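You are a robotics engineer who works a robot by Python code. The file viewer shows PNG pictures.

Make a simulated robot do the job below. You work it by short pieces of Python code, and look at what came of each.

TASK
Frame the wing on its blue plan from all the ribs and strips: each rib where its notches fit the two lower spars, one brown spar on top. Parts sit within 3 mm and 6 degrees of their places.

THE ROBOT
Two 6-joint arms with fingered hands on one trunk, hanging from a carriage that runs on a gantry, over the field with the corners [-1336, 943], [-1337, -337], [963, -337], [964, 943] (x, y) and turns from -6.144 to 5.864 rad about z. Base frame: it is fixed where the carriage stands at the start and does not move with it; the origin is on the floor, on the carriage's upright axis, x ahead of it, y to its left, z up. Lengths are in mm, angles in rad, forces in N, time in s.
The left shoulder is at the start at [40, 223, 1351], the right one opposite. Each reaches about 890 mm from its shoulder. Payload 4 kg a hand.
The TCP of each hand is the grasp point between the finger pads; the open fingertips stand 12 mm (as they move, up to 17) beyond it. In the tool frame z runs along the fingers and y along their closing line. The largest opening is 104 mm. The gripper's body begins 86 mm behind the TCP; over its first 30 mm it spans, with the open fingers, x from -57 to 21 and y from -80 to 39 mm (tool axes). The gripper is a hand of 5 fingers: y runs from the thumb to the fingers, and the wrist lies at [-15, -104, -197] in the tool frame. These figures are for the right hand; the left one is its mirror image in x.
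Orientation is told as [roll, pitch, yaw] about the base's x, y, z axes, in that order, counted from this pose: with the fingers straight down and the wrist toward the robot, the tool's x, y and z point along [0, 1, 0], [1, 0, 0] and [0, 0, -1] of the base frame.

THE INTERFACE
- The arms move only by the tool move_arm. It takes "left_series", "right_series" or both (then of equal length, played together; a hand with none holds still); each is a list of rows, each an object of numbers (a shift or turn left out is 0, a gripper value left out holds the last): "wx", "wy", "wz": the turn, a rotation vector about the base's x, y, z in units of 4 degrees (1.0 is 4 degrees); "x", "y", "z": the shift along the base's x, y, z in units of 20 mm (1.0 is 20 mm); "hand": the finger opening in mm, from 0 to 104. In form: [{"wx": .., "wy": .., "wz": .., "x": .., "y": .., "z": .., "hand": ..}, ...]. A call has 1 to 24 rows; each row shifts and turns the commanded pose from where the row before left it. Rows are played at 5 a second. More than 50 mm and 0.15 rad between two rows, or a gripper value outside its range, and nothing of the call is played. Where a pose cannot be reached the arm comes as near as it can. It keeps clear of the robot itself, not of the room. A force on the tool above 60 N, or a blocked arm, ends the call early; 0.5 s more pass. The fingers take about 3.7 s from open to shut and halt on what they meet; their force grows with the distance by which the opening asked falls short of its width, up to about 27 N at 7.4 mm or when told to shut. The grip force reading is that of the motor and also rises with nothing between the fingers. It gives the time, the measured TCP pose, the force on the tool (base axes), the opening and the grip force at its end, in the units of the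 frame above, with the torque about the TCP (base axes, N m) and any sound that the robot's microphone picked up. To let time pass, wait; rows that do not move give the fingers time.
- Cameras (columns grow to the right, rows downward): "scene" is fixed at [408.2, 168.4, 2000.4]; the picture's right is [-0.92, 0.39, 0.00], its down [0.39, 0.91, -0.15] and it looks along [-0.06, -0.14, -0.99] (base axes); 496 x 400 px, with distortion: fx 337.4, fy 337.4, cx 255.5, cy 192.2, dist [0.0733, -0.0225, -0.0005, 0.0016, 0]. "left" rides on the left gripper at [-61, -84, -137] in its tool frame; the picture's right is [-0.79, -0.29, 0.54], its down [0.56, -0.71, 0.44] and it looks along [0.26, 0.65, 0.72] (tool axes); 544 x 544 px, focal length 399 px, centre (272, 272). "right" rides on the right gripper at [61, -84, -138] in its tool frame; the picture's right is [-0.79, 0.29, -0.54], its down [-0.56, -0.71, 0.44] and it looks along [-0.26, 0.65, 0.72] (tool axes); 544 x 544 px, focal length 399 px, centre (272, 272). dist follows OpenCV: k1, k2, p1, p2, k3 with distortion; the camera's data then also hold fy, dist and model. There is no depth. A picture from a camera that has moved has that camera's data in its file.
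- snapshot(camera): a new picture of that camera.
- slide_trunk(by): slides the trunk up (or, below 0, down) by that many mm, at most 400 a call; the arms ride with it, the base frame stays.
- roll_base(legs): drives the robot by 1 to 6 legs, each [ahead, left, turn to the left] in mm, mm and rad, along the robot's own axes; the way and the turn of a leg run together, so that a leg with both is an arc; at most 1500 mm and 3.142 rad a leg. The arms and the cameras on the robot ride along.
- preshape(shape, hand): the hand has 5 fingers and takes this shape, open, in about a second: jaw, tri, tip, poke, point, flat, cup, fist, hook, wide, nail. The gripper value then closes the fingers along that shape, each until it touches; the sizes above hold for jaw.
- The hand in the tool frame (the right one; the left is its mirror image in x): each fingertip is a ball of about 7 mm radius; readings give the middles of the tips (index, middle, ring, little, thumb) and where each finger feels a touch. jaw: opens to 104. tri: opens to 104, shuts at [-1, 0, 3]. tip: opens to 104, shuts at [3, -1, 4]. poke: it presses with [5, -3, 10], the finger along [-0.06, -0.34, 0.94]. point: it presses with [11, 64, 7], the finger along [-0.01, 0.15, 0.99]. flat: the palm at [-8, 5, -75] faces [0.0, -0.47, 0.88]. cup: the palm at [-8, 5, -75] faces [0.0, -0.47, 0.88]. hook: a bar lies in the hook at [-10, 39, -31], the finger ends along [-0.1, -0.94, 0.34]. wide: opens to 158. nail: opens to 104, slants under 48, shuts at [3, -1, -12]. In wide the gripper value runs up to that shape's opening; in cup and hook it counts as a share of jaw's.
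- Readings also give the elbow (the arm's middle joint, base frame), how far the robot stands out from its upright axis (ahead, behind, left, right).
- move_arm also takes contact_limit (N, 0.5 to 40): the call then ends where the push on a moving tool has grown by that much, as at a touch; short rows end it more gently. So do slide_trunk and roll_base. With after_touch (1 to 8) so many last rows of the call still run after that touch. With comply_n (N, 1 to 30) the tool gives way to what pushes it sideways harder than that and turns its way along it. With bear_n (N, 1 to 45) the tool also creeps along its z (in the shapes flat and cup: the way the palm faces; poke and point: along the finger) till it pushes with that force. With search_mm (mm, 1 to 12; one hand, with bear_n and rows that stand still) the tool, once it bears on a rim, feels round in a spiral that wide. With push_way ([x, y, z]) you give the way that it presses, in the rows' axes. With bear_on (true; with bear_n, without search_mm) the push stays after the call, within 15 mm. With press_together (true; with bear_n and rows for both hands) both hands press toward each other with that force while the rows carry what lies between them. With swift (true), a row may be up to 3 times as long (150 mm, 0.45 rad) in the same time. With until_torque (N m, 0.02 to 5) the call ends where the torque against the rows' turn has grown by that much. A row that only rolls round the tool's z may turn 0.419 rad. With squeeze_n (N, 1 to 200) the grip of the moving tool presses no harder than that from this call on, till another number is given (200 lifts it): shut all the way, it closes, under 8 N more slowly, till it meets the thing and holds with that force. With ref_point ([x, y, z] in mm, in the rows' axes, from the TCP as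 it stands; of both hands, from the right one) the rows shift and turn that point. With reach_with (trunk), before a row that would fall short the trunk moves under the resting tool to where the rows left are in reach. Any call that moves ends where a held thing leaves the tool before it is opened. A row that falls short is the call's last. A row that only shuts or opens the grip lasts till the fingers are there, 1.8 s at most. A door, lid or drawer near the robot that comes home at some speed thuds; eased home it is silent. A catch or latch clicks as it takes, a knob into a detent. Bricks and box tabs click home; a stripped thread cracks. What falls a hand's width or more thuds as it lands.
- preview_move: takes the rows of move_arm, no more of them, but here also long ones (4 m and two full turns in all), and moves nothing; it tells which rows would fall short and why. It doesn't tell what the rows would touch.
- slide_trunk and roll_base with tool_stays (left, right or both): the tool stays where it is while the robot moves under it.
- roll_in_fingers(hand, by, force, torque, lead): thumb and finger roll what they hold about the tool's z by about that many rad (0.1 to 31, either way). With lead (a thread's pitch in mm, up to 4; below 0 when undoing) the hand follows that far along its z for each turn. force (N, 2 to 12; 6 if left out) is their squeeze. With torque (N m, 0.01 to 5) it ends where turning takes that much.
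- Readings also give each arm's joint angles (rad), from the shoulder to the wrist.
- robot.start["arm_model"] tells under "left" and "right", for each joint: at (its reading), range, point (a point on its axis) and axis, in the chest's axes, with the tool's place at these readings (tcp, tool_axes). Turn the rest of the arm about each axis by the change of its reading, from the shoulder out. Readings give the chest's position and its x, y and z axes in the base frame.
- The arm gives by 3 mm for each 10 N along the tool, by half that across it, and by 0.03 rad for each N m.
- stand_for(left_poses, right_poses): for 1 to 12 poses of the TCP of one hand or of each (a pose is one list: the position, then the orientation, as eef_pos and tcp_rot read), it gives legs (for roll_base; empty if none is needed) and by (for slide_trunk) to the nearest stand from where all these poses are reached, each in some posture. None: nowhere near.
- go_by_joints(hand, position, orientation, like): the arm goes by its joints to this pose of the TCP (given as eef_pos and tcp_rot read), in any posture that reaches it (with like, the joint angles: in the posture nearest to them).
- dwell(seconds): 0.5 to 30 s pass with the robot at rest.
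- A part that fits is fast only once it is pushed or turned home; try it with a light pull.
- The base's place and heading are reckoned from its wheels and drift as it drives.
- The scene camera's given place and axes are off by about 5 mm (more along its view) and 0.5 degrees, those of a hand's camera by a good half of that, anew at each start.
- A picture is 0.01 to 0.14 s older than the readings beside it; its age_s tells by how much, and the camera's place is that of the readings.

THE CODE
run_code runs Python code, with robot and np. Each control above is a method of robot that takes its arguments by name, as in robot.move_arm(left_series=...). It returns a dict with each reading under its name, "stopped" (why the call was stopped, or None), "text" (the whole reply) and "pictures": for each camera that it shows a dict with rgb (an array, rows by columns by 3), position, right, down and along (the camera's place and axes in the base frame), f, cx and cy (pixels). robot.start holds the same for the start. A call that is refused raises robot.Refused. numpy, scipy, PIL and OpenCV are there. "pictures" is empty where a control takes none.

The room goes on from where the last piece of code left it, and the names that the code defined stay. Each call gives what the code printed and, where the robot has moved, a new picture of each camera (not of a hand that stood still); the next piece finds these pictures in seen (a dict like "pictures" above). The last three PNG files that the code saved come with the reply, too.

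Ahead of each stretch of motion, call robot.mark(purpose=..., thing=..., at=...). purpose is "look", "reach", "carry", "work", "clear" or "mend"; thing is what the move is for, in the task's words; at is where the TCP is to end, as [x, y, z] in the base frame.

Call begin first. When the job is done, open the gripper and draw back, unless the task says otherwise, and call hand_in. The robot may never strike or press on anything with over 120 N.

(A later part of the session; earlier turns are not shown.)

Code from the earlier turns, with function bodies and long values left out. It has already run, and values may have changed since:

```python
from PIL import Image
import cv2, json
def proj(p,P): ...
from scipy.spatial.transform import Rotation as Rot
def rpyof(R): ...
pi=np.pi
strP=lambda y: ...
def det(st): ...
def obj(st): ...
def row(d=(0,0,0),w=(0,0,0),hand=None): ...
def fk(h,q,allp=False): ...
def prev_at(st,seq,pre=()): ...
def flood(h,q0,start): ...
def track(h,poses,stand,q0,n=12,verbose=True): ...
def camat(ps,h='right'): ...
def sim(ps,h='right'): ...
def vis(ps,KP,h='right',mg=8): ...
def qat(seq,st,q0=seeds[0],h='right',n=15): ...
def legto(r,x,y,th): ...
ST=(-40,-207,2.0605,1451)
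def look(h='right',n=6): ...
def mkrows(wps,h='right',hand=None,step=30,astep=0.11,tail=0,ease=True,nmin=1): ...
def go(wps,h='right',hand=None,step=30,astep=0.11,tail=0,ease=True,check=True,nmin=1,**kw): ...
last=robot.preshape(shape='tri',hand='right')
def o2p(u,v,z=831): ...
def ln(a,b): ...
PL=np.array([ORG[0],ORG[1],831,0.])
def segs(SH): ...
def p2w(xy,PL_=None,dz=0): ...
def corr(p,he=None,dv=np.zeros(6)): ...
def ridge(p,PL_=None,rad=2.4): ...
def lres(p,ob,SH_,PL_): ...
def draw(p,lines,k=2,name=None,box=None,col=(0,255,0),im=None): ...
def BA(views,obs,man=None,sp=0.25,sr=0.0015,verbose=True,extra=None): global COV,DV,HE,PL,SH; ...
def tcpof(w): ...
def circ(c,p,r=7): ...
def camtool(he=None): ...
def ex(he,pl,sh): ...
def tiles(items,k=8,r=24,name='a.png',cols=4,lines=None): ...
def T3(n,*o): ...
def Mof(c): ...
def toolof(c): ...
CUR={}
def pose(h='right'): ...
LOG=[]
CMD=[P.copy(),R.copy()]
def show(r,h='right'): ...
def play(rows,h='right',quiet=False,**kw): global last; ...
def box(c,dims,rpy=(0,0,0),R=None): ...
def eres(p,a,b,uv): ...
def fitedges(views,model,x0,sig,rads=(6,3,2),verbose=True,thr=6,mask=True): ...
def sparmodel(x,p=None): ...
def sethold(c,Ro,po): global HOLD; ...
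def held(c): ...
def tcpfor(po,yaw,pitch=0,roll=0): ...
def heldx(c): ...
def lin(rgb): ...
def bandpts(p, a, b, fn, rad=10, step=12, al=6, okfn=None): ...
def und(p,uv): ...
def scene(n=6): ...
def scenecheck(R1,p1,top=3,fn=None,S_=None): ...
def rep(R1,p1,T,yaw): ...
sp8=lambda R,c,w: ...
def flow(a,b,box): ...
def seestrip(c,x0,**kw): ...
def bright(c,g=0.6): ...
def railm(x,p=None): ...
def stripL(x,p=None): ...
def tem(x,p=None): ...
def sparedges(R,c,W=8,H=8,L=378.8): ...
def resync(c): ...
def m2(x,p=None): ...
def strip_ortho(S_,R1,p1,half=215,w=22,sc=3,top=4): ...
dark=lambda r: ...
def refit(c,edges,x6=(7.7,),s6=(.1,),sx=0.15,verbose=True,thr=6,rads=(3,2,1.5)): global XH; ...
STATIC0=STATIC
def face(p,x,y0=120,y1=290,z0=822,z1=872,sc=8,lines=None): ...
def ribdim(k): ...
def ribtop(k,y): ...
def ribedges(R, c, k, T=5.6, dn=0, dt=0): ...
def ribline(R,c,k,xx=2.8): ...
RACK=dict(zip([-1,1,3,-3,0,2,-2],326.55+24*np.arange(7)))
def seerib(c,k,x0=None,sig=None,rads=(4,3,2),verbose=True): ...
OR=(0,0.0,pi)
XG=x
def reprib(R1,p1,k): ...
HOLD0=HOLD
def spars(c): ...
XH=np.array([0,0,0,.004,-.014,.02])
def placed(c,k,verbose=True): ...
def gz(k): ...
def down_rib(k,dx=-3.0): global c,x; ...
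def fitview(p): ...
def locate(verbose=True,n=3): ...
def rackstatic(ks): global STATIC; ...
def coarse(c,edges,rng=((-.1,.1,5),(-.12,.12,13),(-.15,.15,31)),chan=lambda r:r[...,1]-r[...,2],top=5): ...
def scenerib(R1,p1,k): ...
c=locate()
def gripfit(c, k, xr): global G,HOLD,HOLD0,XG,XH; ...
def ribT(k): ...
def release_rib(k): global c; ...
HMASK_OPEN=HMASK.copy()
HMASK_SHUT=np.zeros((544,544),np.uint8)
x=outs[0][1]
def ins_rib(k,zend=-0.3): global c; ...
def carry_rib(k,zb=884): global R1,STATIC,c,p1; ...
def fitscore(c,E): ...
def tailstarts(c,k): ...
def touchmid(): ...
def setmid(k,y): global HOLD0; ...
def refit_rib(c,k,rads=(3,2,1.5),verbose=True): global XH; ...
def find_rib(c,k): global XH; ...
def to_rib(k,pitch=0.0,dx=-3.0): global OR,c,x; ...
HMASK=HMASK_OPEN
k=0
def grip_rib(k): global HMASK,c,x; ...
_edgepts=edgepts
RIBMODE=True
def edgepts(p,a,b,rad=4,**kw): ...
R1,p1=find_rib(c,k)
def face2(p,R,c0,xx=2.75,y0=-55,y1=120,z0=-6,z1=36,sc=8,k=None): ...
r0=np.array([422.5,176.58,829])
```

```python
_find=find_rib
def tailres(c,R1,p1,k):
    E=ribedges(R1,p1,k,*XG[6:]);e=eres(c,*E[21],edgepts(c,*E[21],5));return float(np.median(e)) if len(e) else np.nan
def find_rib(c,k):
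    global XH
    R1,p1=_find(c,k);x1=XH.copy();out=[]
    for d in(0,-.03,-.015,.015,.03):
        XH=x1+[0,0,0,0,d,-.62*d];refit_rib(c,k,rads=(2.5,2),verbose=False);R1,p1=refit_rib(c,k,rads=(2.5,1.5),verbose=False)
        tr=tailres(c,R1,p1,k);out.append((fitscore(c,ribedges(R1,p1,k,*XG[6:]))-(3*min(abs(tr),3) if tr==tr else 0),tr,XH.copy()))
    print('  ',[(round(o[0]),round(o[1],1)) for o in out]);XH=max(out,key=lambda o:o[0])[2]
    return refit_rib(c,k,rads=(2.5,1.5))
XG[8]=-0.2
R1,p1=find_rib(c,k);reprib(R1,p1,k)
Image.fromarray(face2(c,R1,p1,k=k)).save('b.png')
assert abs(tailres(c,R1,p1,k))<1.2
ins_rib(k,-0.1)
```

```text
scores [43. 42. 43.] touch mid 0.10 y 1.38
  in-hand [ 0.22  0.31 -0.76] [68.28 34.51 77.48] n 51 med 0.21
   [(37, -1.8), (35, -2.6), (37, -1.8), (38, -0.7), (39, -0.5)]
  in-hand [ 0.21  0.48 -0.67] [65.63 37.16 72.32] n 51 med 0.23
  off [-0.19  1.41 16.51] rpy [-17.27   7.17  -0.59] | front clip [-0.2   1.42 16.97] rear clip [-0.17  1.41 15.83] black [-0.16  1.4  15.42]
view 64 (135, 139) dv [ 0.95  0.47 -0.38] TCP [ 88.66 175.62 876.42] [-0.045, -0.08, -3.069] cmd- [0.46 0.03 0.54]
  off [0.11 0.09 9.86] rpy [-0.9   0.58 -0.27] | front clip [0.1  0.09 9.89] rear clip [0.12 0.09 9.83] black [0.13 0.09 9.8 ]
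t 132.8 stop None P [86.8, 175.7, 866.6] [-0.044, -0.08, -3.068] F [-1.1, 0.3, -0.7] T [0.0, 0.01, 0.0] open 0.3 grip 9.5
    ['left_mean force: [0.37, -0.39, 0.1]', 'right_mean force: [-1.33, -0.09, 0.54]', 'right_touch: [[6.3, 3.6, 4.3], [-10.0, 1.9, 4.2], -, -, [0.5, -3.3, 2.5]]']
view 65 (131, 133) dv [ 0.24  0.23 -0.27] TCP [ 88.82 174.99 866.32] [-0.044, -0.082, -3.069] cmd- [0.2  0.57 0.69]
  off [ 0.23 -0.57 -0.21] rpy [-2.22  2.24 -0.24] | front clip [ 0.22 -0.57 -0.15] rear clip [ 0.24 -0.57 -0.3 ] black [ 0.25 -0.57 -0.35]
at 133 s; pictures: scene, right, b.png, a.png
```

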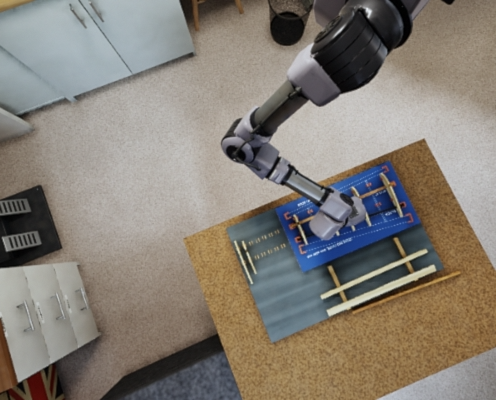

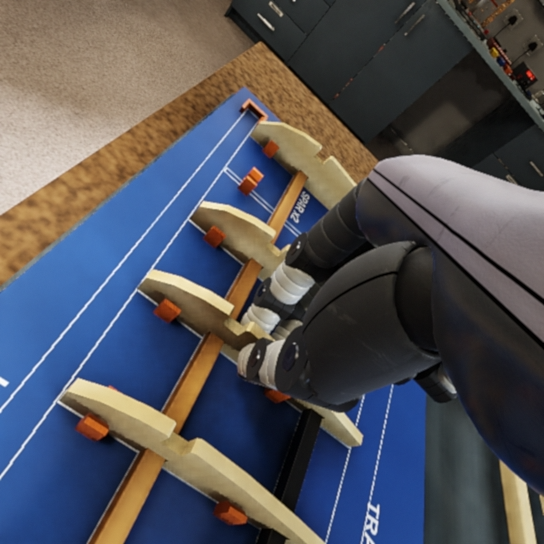

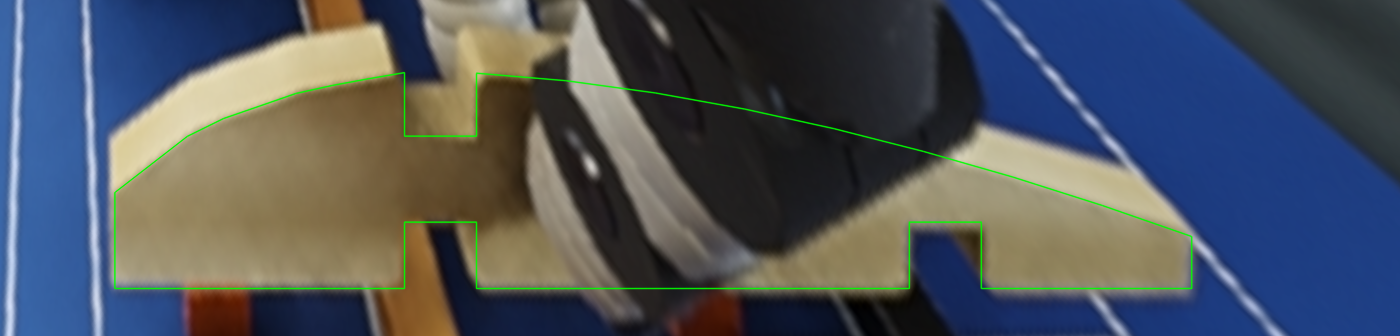

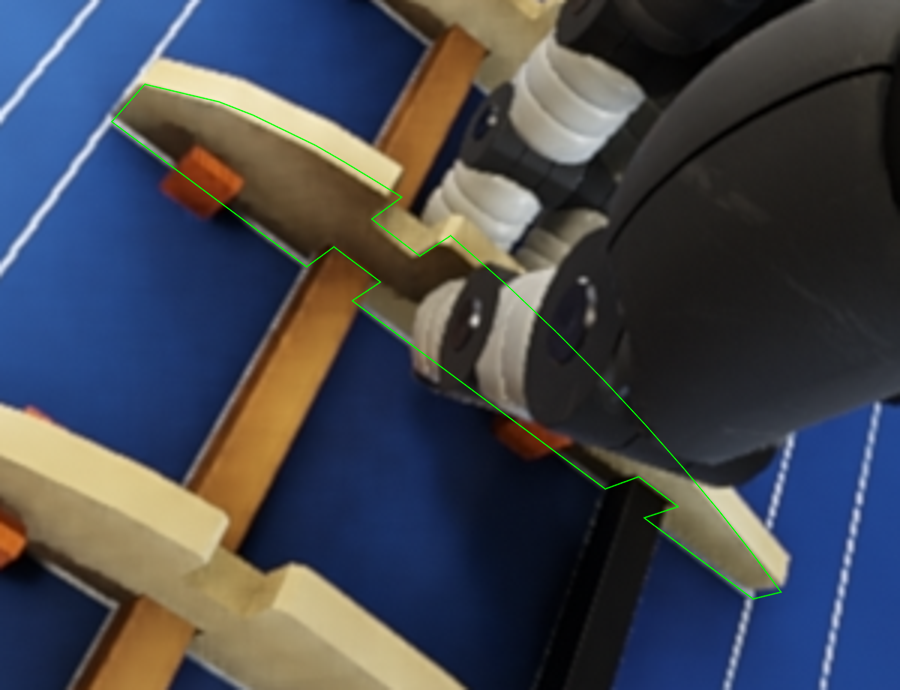

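```python
play([row((-0.4,0.4,-1.2)),row(),row()])
HMASK=HMASK_OPEN
release_rib(k)
def down_rib(k,dx=-3.0):
    global c,x
    assert abs(x[0]-RACK[k])<1.5 and abs(x[1]-176.5)<2
    Pc=CMD[0]-[0.25,0.5,0.8];CUR['right']=(last,0.75*Pc+0.25*c['P'],c['R'])
    go([(x[0]+dx,x[1]+15.2,c['P'][2]-5,*OR),(x[0]+dx,x[1]+15.2,gz(k),*OR)],step=4.5,ease=False,tail=1,contact_limit=5)
    c=locate();x=seerib(c,k)
k=2;rackstatic([2,-2]);to_rib(k,0.02,dx=-3.3);rackstatic([]);down_rib(k,dx=-3.3)
assert not last['stopped'] and abs(c['P'][2]-gz(k))<1.5
```

```text
t 133.5 stop None P [86.6, 176.5, 865.4] [-0.043, -0.08, -3.068] F [-0.7, -0.3, 1.4] T [-0.03, 0.01, 0.03] open 0.3 grip 10.2
    ['left_mean force: [0.02, -0.04, 0.25]', 'right_mean force: [-1.0, -0.77, 1.34]', 'right_touch: [[6.0, 2.5, 4.5], [-9.9, 2.0, 4.4], -, -, [0.1, -2.7, 3.3]]']
view 66 (128, 130) dv [ 0.07 -0.2  -0.41] TCP [ 93.17 175.55 900.82] [-0.043, -0.08, -3.07] cmd- [-1.55  0.42  0.79]
  placed 0 [-0.12 -0.49  0.75] [  4.77 -11.45   0.79]
[0.34 0.34 0.2  0.18 0.21 0.22]
view 67 (196, 205) dv [ 1.1  -0.82 -1.39] TCP [441.69 192.01 875.32] [-0.003, 0.02, -3.137] cmd- [ 0.    0.11 -0.52]
  rib 2 [446.56 176.59 829.  ] [ 0.   -5.92  6.3 ] [ 5.5   0.02 -0.21] n 36 med 0.24
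t 141.0 stop None P [442.4, 192.6, 850.2] [0.006, 0.02, 3.14] F [1.0, 1.7, 0.7] T [0.0, -0.02, -0.02] open 11.3 grip 0.1
view 68 (120, 121) dv [-0.56 -0.48 -0.38] TCP [443.46 192.12 850.99] [0.004, 0.019, 3.138] cmd- [-0.02  0.07  0.06]
  rib 2 [445.15 176.52 829.  ] [ 0.   17.82 25.73] [ 5.5  -0.03  0.  ] n 30 med 0.11
at 141 s; pictures: scene, right, b.png
```

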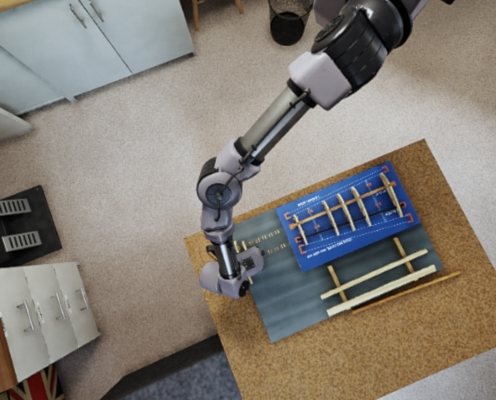

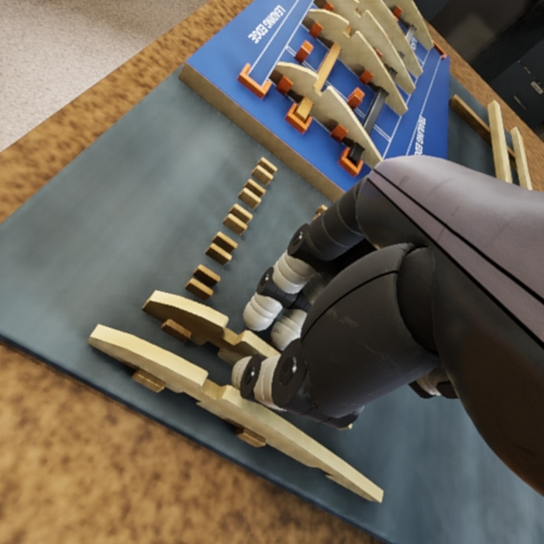

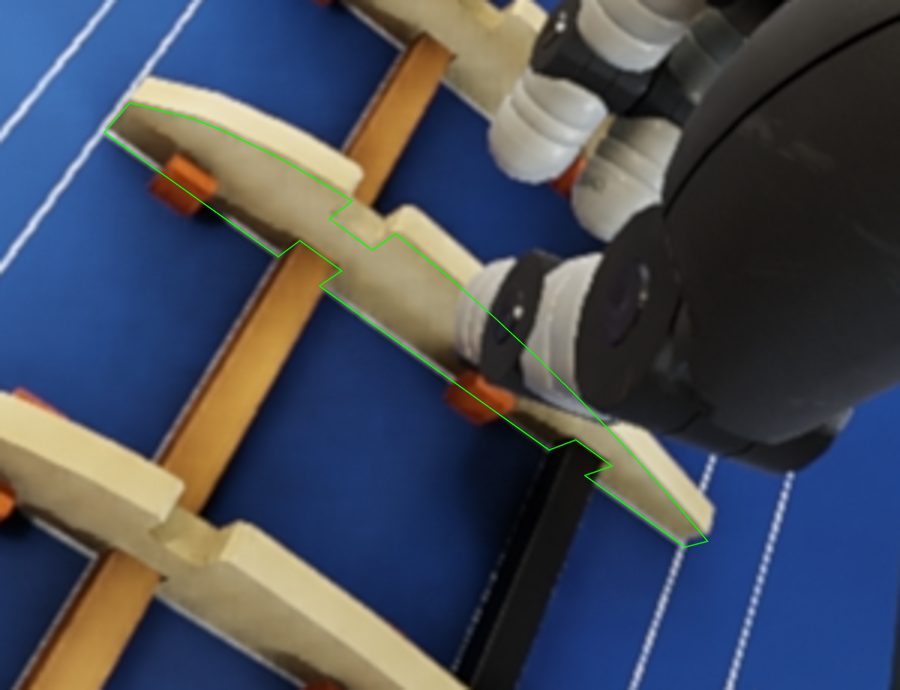

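```python
_gripfit=gripfit
def gripfit(c,k,xr):
    _gripfit(c,k,xr);XG[8]=-0.2
x[0]=RACK[k]
grip_rib(k);carry_rib(k,zb=880)
Image.fromarray(face2(c,R1,p1,k=k)).save('a.png');print(tailres(c,R1,p1,k));spars(c);
```

```text
t 142.9 stop None P [444.7, 192.5, 851.3] [0.003, 0.016, 3.139] F [-2.0, -1.0, 0.3] T [-0.02, 0.0, 0.04] open 1.3 grip 9.7
    ['left_mean force: [0.03, -0.02, 0.19]', 'right_mean force: [-1.21, -0.33, 0.07]', 'right_touch: [[5.8, 2.1, 3.8], [-9.6, 2.3, 4.5], -, -, [0.4, -2.4, 2.6]]']
view 69 (120, 120) dv [-1.1  -0.33 -0.74] TCP [445.76 191.91 850.98] [0.004, 0.018, 3.139] cmd- [0.98 0.28 0.07]
  scores [31.  9. 31. 31. 18. 31. 31. 11. 31.] touch mid -0.27 y 0.75
  in-hand [ 0.23  0.19 -0.45] [99.43 14.45 53.77] n 46 med 0.39
   [(30, -0.4), (30, -0.4), (30, -0.4), (30, -0.4), (30, -0.4)]
  in-hand [ 0.23  0.19 -0.45] [99.49 14.45 53.76] n 46 med 0.39
[0.21 0.21 0.22 0.21 0.21 0.24]
view 71 (160, 160) dv [ 0.2  -0.7  -0.84] TCP [197.61 175.39 880.7 ] [-0.017, -0.083, -3.088] cmd- [-0.4  -0.03  1.08]
  scores [35. 35. 35. 13. 36. 36. 36. 36. 36.] touch mid -0.28 y 0.60
  in-hand [-0.49  0.4  -0.91] [111.84  21.7   66.8 ] n 46 med 0.23
   [(36, -0.3), (36, -0.3), (35, -0.3), (36, 0.0), (38, 0.1)]
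  in-hand [-0.67  0.8   0.02] [115.01  61.43  45.29] n 43 med 0.17
  off [ 0.23  0.29 17.25] rpy [-41.24 -15.08  13.19] | front clip [ 0.57  0.31 18.36] rear clip [-0.19  0.26 15.86] black [-0.46  0.24 14.99]
0.10852906848316479
  spars dy [-0.23 -0.35]
at 147 s; pictures: scene, right, a.png
```

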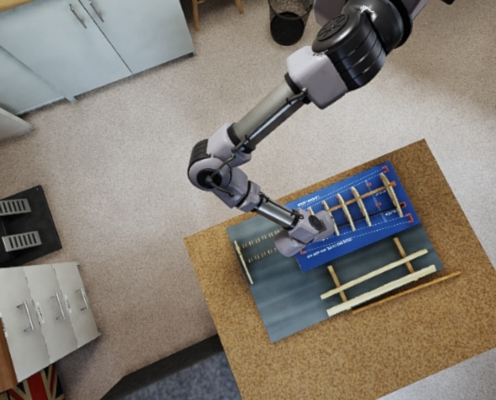

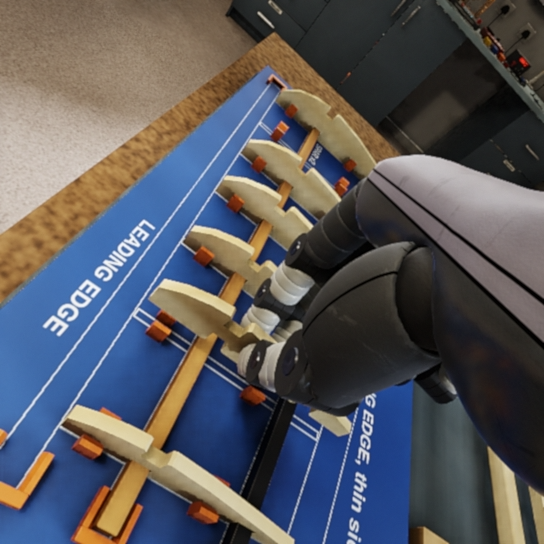

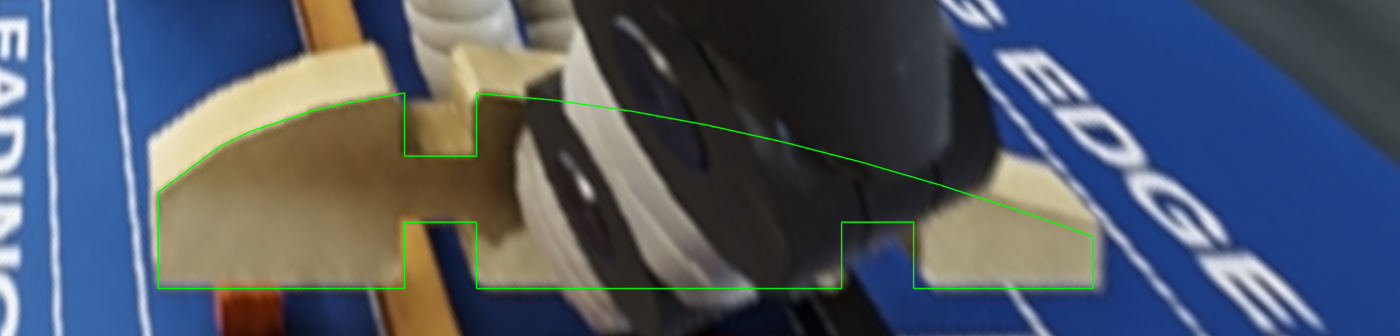

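```python
RIBMODE=False
def scan(c,k,pys):
    Ro,po=c['R']@HOLD0[0],c['P']+c['R']@HOLD0[1];g=c['P']+c['R']@[-1,.7,3.5];ims=[];out=[]
    def ps(x):
        D=Rot.from_rotvec(c['R']@x[3:6]).as_matrix();return D@Ro,g+c['R']@x[:3]+D@(po-g)
    for py in pys:
        x=fitedges([c],lambda x,p:ribedges(*ps(x),k,*XG[6:]),np.r_[0,0,0,XH[3],py,XH[5]-.55*(py-XH[4])],[.7,.6,.7,.04,1e-4,.03],rads=(3,2,1.5),verbose=False)
        R1,p1=ps(x);print(x[:3],x[3:]*1e3,'%.1f'%fitscore(c,ribedges(R1,p1,k,*XG[6:])),'tail %.1f'%tailres(c,R1,p1,k),p1-ribT(k));ims.append(face2(c,R1,p1,k=k,z1=32,z0=-3));out.append((R1,p1))
    Image.fromarray(np.vstack(ims)).save('a.png');return out
cand=scan(c,k,[.015,.03,.045])
```

```text
[ 0.16  0.77 -0.43] [109.82  15.    65.66] 33.8 tail -0.3 [-0.13  0.24 16.92]
[ 0.21  0.12 -1.44] [113.09  30.    55.26] 33.5 tail -0.1 [ 0.84 -0.04 18.11]
[ 0.14  0.04 -0.99] [102.31  44.99  56.06] 31.6 tail 0.2 [ 0.69 -0.23 17.9 ]
at 147 s; pictures: a.png
```

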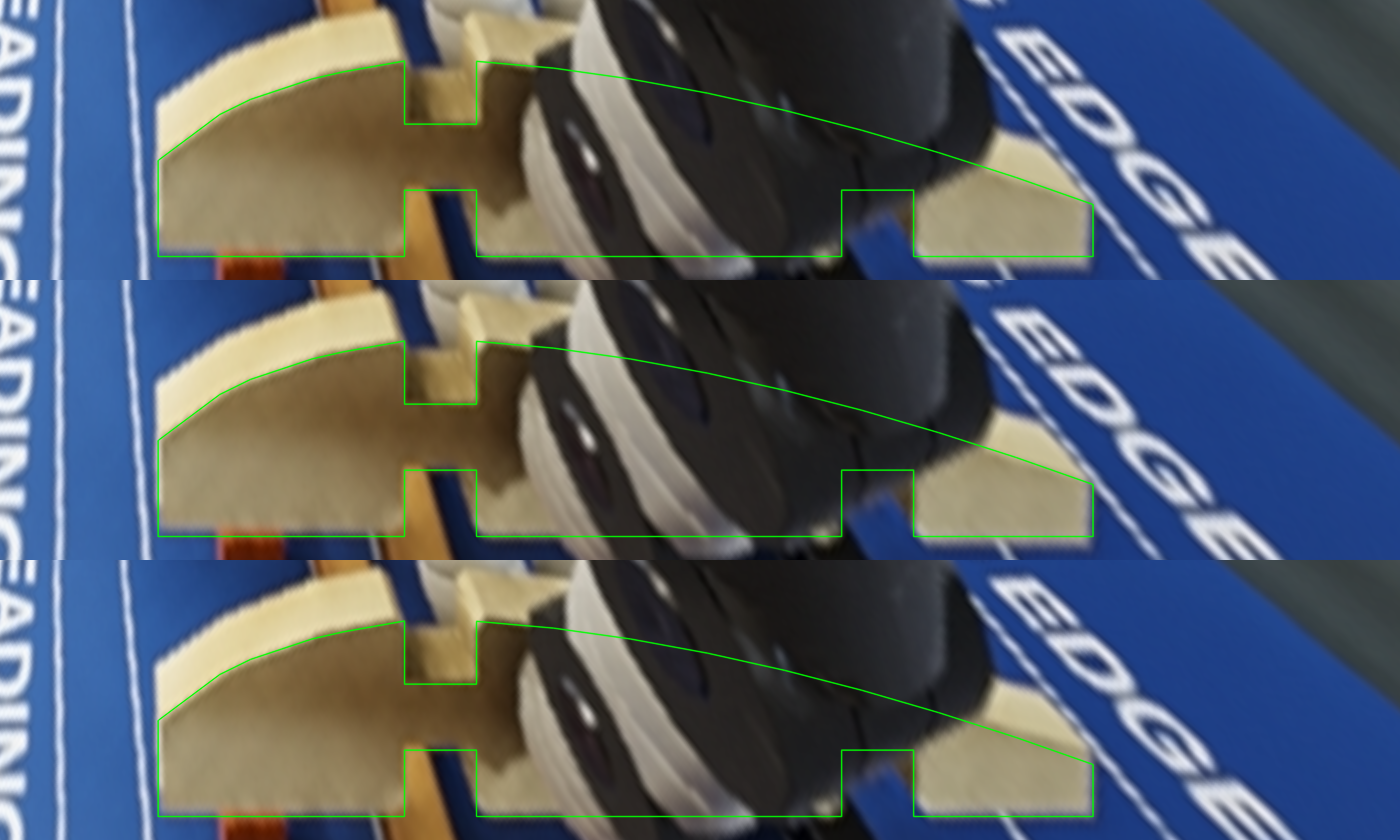

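```python
def ribT(k):return p2w([55*k,0.0])[0]
sethold(c,cand[1][0],cand[1][1]+[-0.3,0.05,-0.4]);reprib(*held(c),k)
ins_rib(k,-0.1)
```

```text
off [ 0.54  0.26 17.71] rpy [-10.15 -12.55   1.97] | front clip [ 0.59  0.26 17.98] rear clip [ 0.48  0.26 17.36] black [ 0.44  0.26 17.15]
view 72 (151, 151) dv [ 1.1  -0.7  -0.07] TCP [196.84 174.44 872.95] [-0.03, -0.091, -3.087] cmd- [0.11 0.45 1.07]
  off [-0.42 -0.44  9.77] rpy [ 2.09 -3.37  1.56] | front clip [-0.37 -0.44  9.71] rear clip [-0.47 -0.44  9.84] black [-0.5  -0.44  9.88]
t 150.1 stop None P [195.7, 175.8, 864.2] [-0.028, -0.093, -3.083] F [-0.3, -1.1, 3.1] T [0.07, 0.02, -0.02] open 1.0 grip 10.0
    ['left_mean force: [-0.47, 0.32, -0.26]', 'right_mean force: [-0.32, -0.91, 3.36]', 'right_touch: [[5.7, 2.3, 4.2], [-10.7, 2.3, 5.3], -, -, [-0.5, -3.1, 3.9]]']
view 73 (143, 143) dv [-0.62 -0.48 -0.64] TCP [197.96 175.56 863.73] [-0.03, -0.093, -3.086] cmd- [-0.63 -0.28  0.4 ]
  off [0.68 0.69 0.55] rpy [ 2.26 -2.05  2.41] | front clip [0.75 0.69 0.49] rear clip [0.6  0.69 0.63] black [0.55 0.69 0.68]
at 150 s; pictures: scene, right, a.png
```

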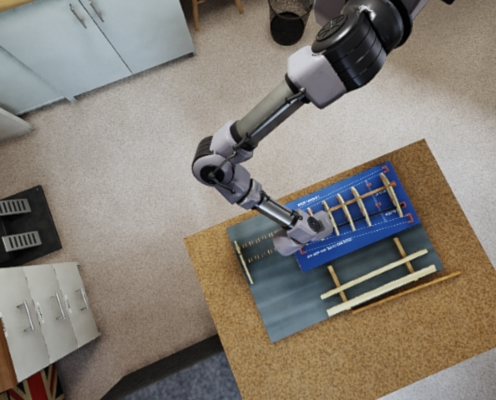

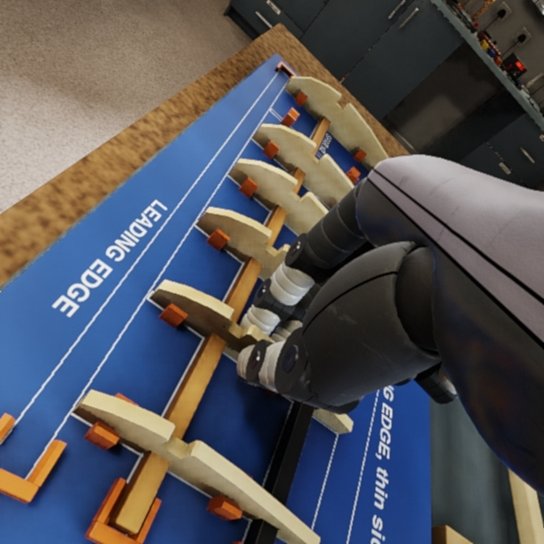

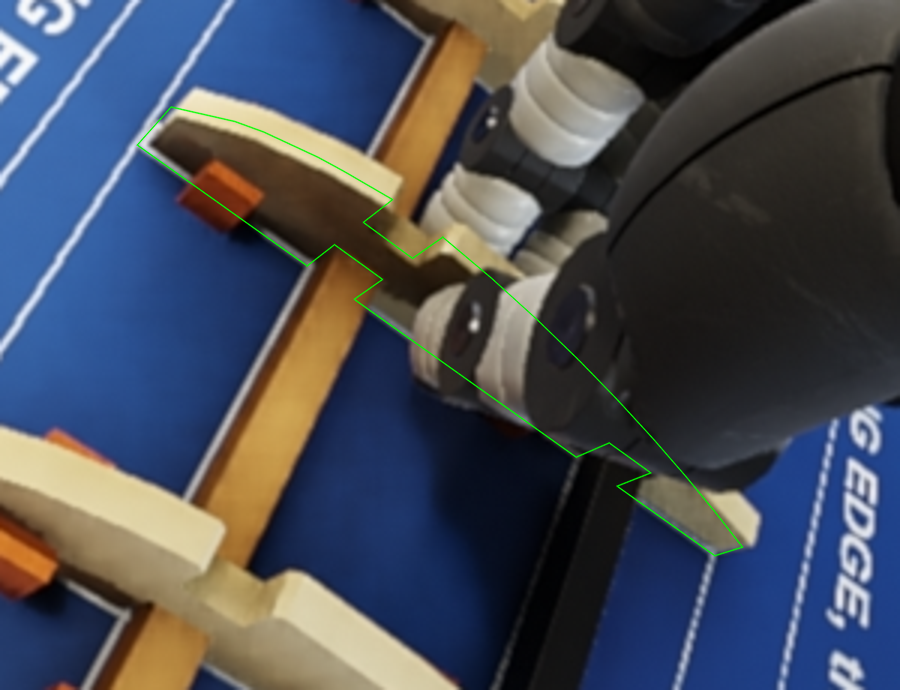

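```python
play([row((-0.3,-0.8,0.5)),row()],quiet=True)
HMASK=HMASK_OPEN
release_rib(k)
k=-2;rackstatic([]);to_rib(k,-0.04,dx=0);down_rib(k,dx=0.2)
assert not last['stopped'] and abs(c['P'][2]-gz(k))<1.8
```

```text
view 74 (144, 144) dv [ 0.32 -0.55 -1.2 ] TCP [200.56 175.38 899.79] [-0.03, -0.091, -3.087] cmd- [-0.52 -0.9   0.64]
  placed 2 [-0.09 -0.56  0.57] [  3.69 -10.18   0.32]
[0.21 0.19 0.18 0.21 0.18 0.16]
view 75 (132, 132) dv [-0.53 -0.75 -0.08] TCP [469.89 190.61 876.11] [0.002, -0.045, -3.139] cmd- [ 0.14  0.2  -1.47]
  rib -2 [469.67 176.45 829.  ] [  0.   -12.2    3.26] [ 5.55 -0.13  0.59] n 43 med 0.15
t 157.4 stop None P [468.2, 192.5, 855.1] [0.004, -0.043, 3.136] F [0.0, 0.9, -1.0] T [0.04, 0.01, -0.04] open 11.8 grip 0.0
view 76 (106, 106) dv [-0.45 -0.63 -0.01] TCP [470.34 191.29 856.06] [0.004, -0.044, 3.135] cmd- [-0.24  0.78  0.2 ]
  rib -2 [469.6  176.74 829.  ] [ 0.   -4.86  2.82] [ 5.57 -0.29  0.38] n 37 med 0.20
at 157 s; pictures: scene, right, b.png
```

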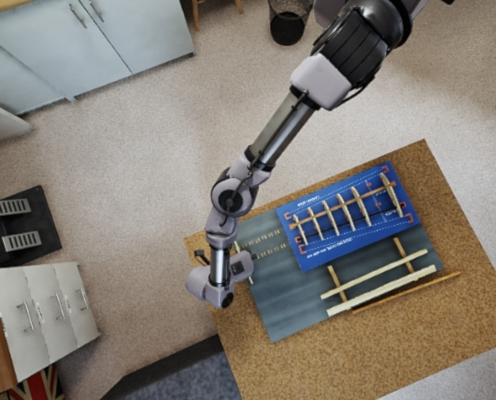

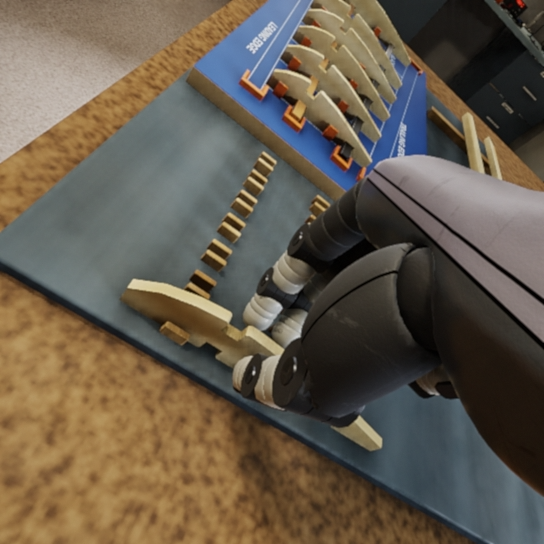

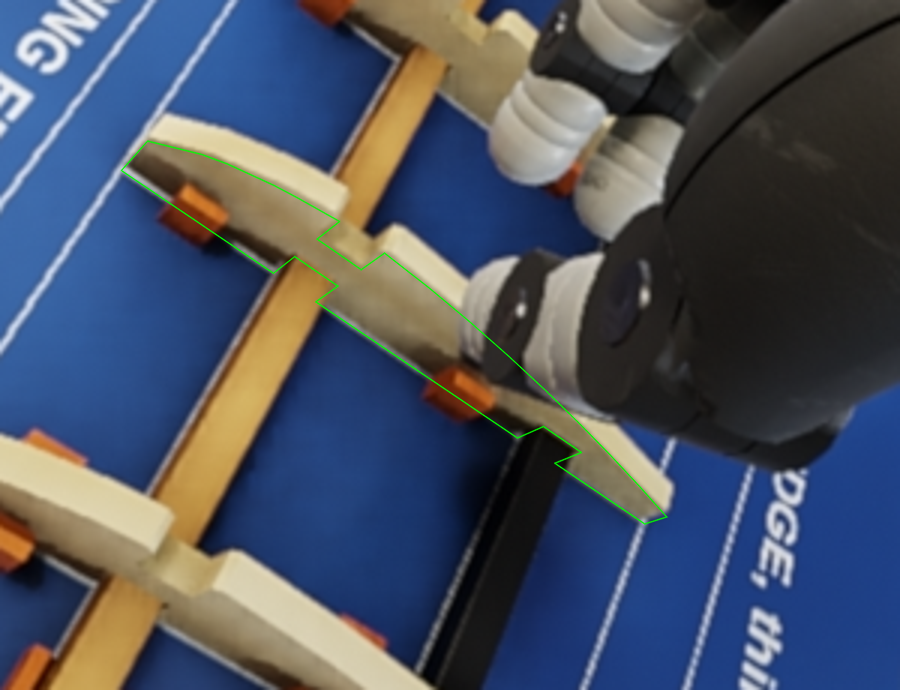

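```python
def ribT(k):return p2w([55*k,0.3 if k==-2 else 0])[0]
grip_rib(k);carry_rib(k,zb=883)
Image.fromarray(face2(c,R1,p1,k=k)).save('a.png');print(tailres(c,R1,p1,k));spars(c);
```

```text
t 159.4 stop None P [468.3, 192.9, 855.2] [0.004, -0.043, 3.136] F [0.4, 0.3, 0.1] T [0.0, 0.01, -0.03] open 0.0 grip 10.0
    ['left_mean force: [-0.23, -0.3, 0.1]', 'right_mean force: [0.62, 0.17, 0.3]', 'right_touch: [[6.1, 2.3, 4.3], [-10.5, 2.2, 2.6], -, -, [0.0, -2.6, 3.4]]']
view 77 (103, 105) dv [-0.55 -0.53 -0.04] TCP [470.45 191.6  856.09] [0.003, -0.043, 3.136] cmd- [-0.59  0.47  0.18]
  scores [42. 42. 42.] touch mid -0.31 y 1.23
  in-hand [0.48 0.47 0.25] [28.71 30.06 21.25] n 53 med 0.25
   [(37, -1.9), (37, -1.9), (37, -1.9), (37, -1.9), (37, -1.9)]
  in-hand [0.47 0.47 0.25] [28.72 30.05 21.25] n 53 med 0.25
[0.19 0.19 0.18 0.22 0.4  0.42]
view 79 (104, 104) dv [ 0.21  0.15 -1.58] TCP [-21.43 177.62 885.91] [-0.03, -0.068, -3.128] cmd- [-0.17 -0.87  0.4 ]
  scores [26. 43. 43.] touch mid -0.39 y 0.96
  in-hand [ 0.7   0.35 -0.29] [26.36 32.94 22.16] n 51 med 0.18
   [(38, -1.8), (38, -1.8), (38, -1.8), (38, -1.8), (38, -1.8)]
  in-hand [ 0.7   0.35 -0.29] [26.36 32.93 22.16] n 51 med 0.18
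  off [ 0.71  2.22 16.89] rpy [-1.08 -1.62 -2.27] | front clip [ 0.65  2.22 16.92] rear clip [ 0.81  2.22 16.84] black [ 0.87  2.22 16.81]
-1.7537940277673556
  spars dy [ 0.03 -0.55]
at 166 s; pictures: scene, right, a.png
```

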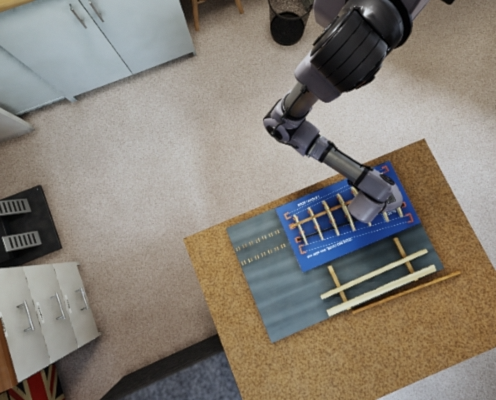

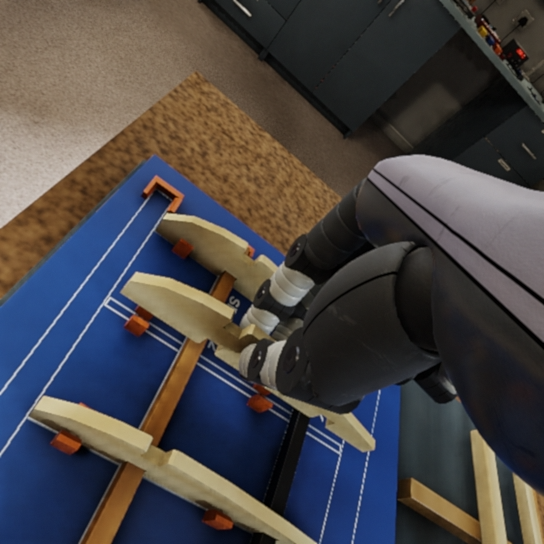

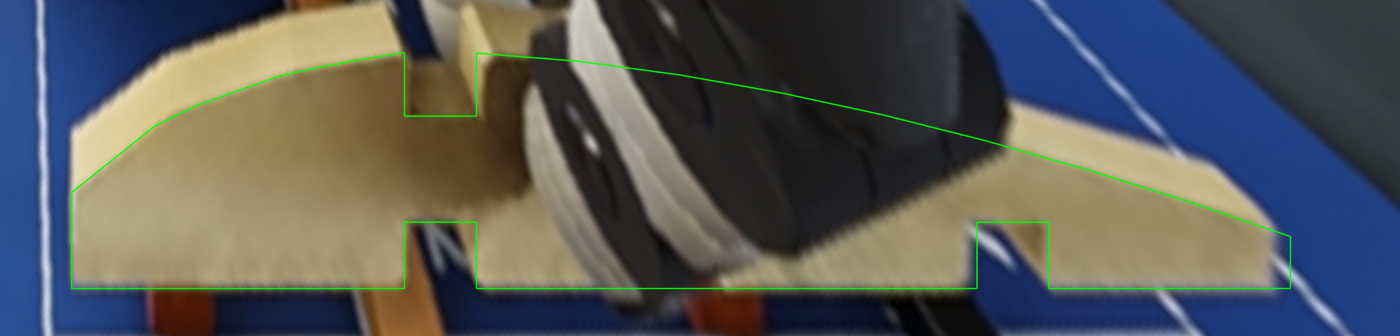

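```python
def ribT(k):return p2w([55*k,0.0])[0]
ins_rib(k,-0.1);spars(c);
```

```text
view 80 (88, 88) dv [-0.36 -0.67 -0.95] TCP [-21.33 174.28 878.54] [-0.03, -0.069, -3.12] cmd- [-0.98 -0.09  0.7 ]
  off [ 0.92 -0.82  9.52] rpy [-1.1  -0.61  6.14] | front clip [ 1.08 -0.82  9.55] rear clip [ 0.64 -0.82  9.47] black [ 0.48 -0.82  9.44]
t 168.5 stop None P [-23.8, 174.4, 869.0] [-0.031, -0.068, -3.121] F [0.2, 0.6, 0.5] T [0.05, 0.01, -0.01] open 1.1 grip 9.3
    ['left_mean force: [0.04, -0.56, 0.13]', 'right_mean force: [0.01, -0.21, 0.12]', 'right_touch: [[6.5, 1.6, 4.3], [-10.0, 2.5, 3.2], -, -, [-0.7, -2.9, 2.7]]']
view 81 (77, 77) dv [ 0.06 -0.22 -0.63] TCP [-22.55 174.82 868.72] [-0.03, -0.069, -3.12] cmd- [-0.54  0.12  0.91]
  off [-0.31 -0.3  -0.29] rpy [-1.56 -0.69  5.94] | front clip [-0.15 -0.3  -0.25] rear clip [-0.57 -0.3  -0.36] black [-0.73 -0.3  -0.4 ]
  spars dy [-0.16 -0.48]
at 169 s; pictures: scene, right, a.png
```

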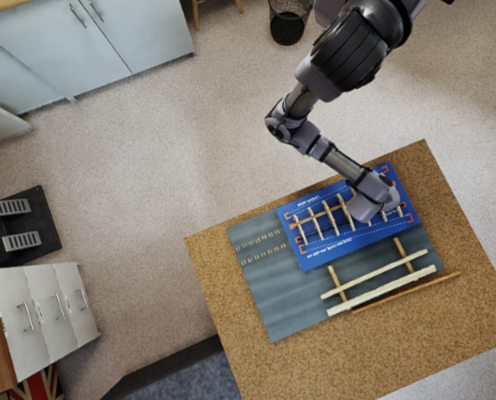

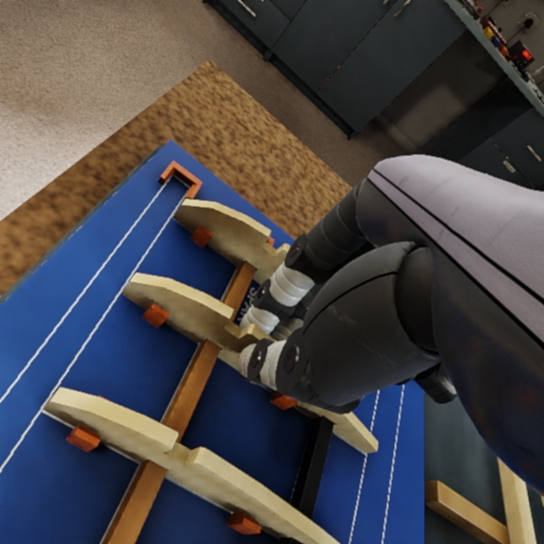

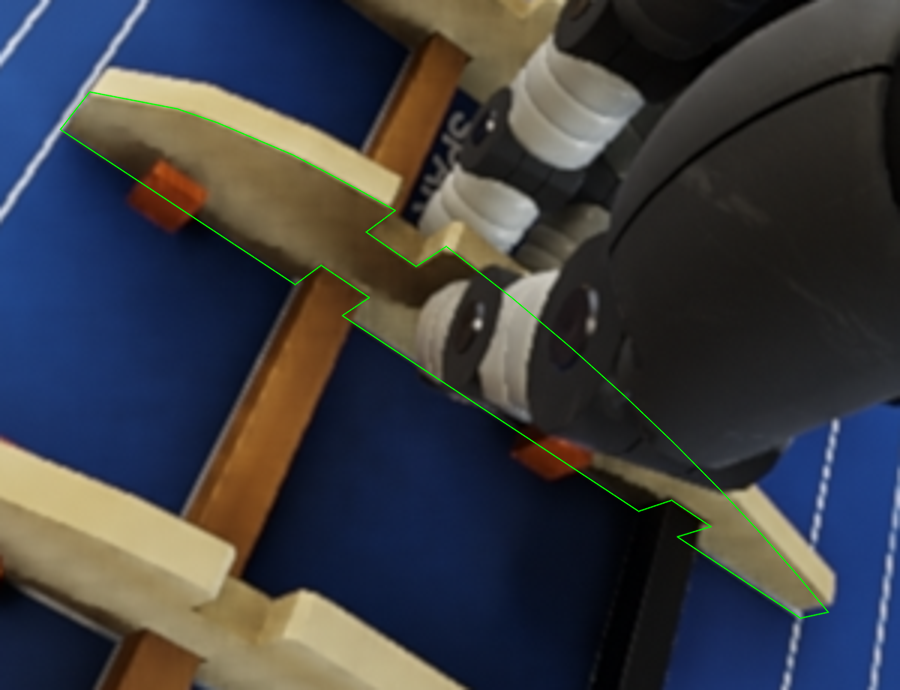

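```python
play([row((0,0.2,-1.3)),row(),row()])
HMASK=HMASK_OPEN
release_rib(k);D0=c
robot.mark(purpose='reach',thing='leading edge',at=[115,403,852])
W=[(30,190,915,0,0,2.35),(90,235,918,0,0,1.62)];P,R=pose()
print(track('right',[np.r_[P,rpyof(R)]]+W+[(115,403,872,0,0,1.58)],ST,last['right_joint angles'],verbose=False))
go(W,hand=20,astep=0.125,quiet=True);D1=locate()
STATIC={'rail':STATIC0['rail'],'TE':STATIC0['TE']}
go([(112,385,895,0,0,pi/2+.02),(115,403.2,880,0,0,pi/2+.02),(115,403.2,870,0,0,pi/2+.02)],step=26,tail=2);c=locate()
xl=seestrip(c,[90,403,847,0,0,0.016,11],rads=(4,3,2))
for kk in range(-3,4):placed([D0,D1,LOG[74],LOG[66]] if kk in(-1,) else [D0,D1] if kk<0 else [D1,LOG[74]] if kk>0 else [D1,LOG[66]],kk)
draw(D1,[l for kk in range(-3,4) for l in ribline(np.eye(3),ribT(kk),kk,2.75 if kk<-1 else -2.75)],2,'a.png');
```

```text
t 169.2 stop None P [-23.8, 174.5, 868.7] [-0.031, -0.068, -3.121] F [0.8, 0.4, 1.4] T [0.03, 0.0, 0.01] open 1.2 grip 9.9
    ['left_mean force: [-0.08, 0.11, -0.06]', 'right_mean force: [-0.16, -0.21, 2.51]', 'right_touch: [[5.6, 1.7, 4.1], [-10.9, 2.2, 3.0], -, -, [0.0, -3.6, 3.3]]']
view 82 (69, 69) dv [ 0.6   0.06 -0.27] TCP [-19.44 175.28 902.22] [-0.03, -0.068, -3.12] cmd- [-0.66 -0.15  1.9 ]
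  placed -2 [-0.01  0.02  0.08] [ 3.97 -2.89  1.32]
[0.41 0.39 0.4  0.43]
view 83 (96, 97) dv [ 0.33 -0.77 -1.6 ] TCP [ 88.63 234.44 918.49] [0.001, -0.003, 1.617] cmd- [0.71 0.41 1.42]
t 177.3 stop None P [115.9, 402.3, 871.3] [-0.002, 0.007, 1.595] F [0.1, 0.0, 0.1] T [-0.01, -0.01, 0.0] open 19.9 grip 0.0
    ['left_mean force: [0.32, -0.11, -0.05]', 'right_mean force: [-0.28, 0.12, -1.03]']
view 84 (43, 45) dv [ 0.15 -1.31 -0.57] TCP [115.9  401.98 871.4 ] [-0.006, 0.008, 1.591] cmd- [-0.19  1.63  0.02]
  edges [(36, -0.01, 0.06), (37, -0.0, 0.1), (3, 0.0, 0.07), (3, 0.07, 0.05)]
  strip [ 89.65 402.64 847.  ] 15.221486910571212 11.179279884507167
  placed -3 [-0.02 -0.08  0.29] [-0.27  1.   -1.01]
  placed -2 [-0.32  0.05 -0.07] [ 4.15 -1.28 10.2 ]
  placed -1 [-0.3  -0.85 -0.07] [-29.7  -12.07  10.77]
  placed 0 [-0.4  -0.28  0.02] [ -0.82 -20.22   4.66]
  placed 1 [-0.34  0.2   0.2 ] [  1.26 -18.36   2.58]
  placed 2 [-0.24 -0.48  0.  ] [  1.33 -20.7    1.23]
  placed 3 [-0.05  0.15 -0.5 ] [ -3.02 -29.23  -2.53]
at 177 s; pictures: scene, right, b.png, a.png
```

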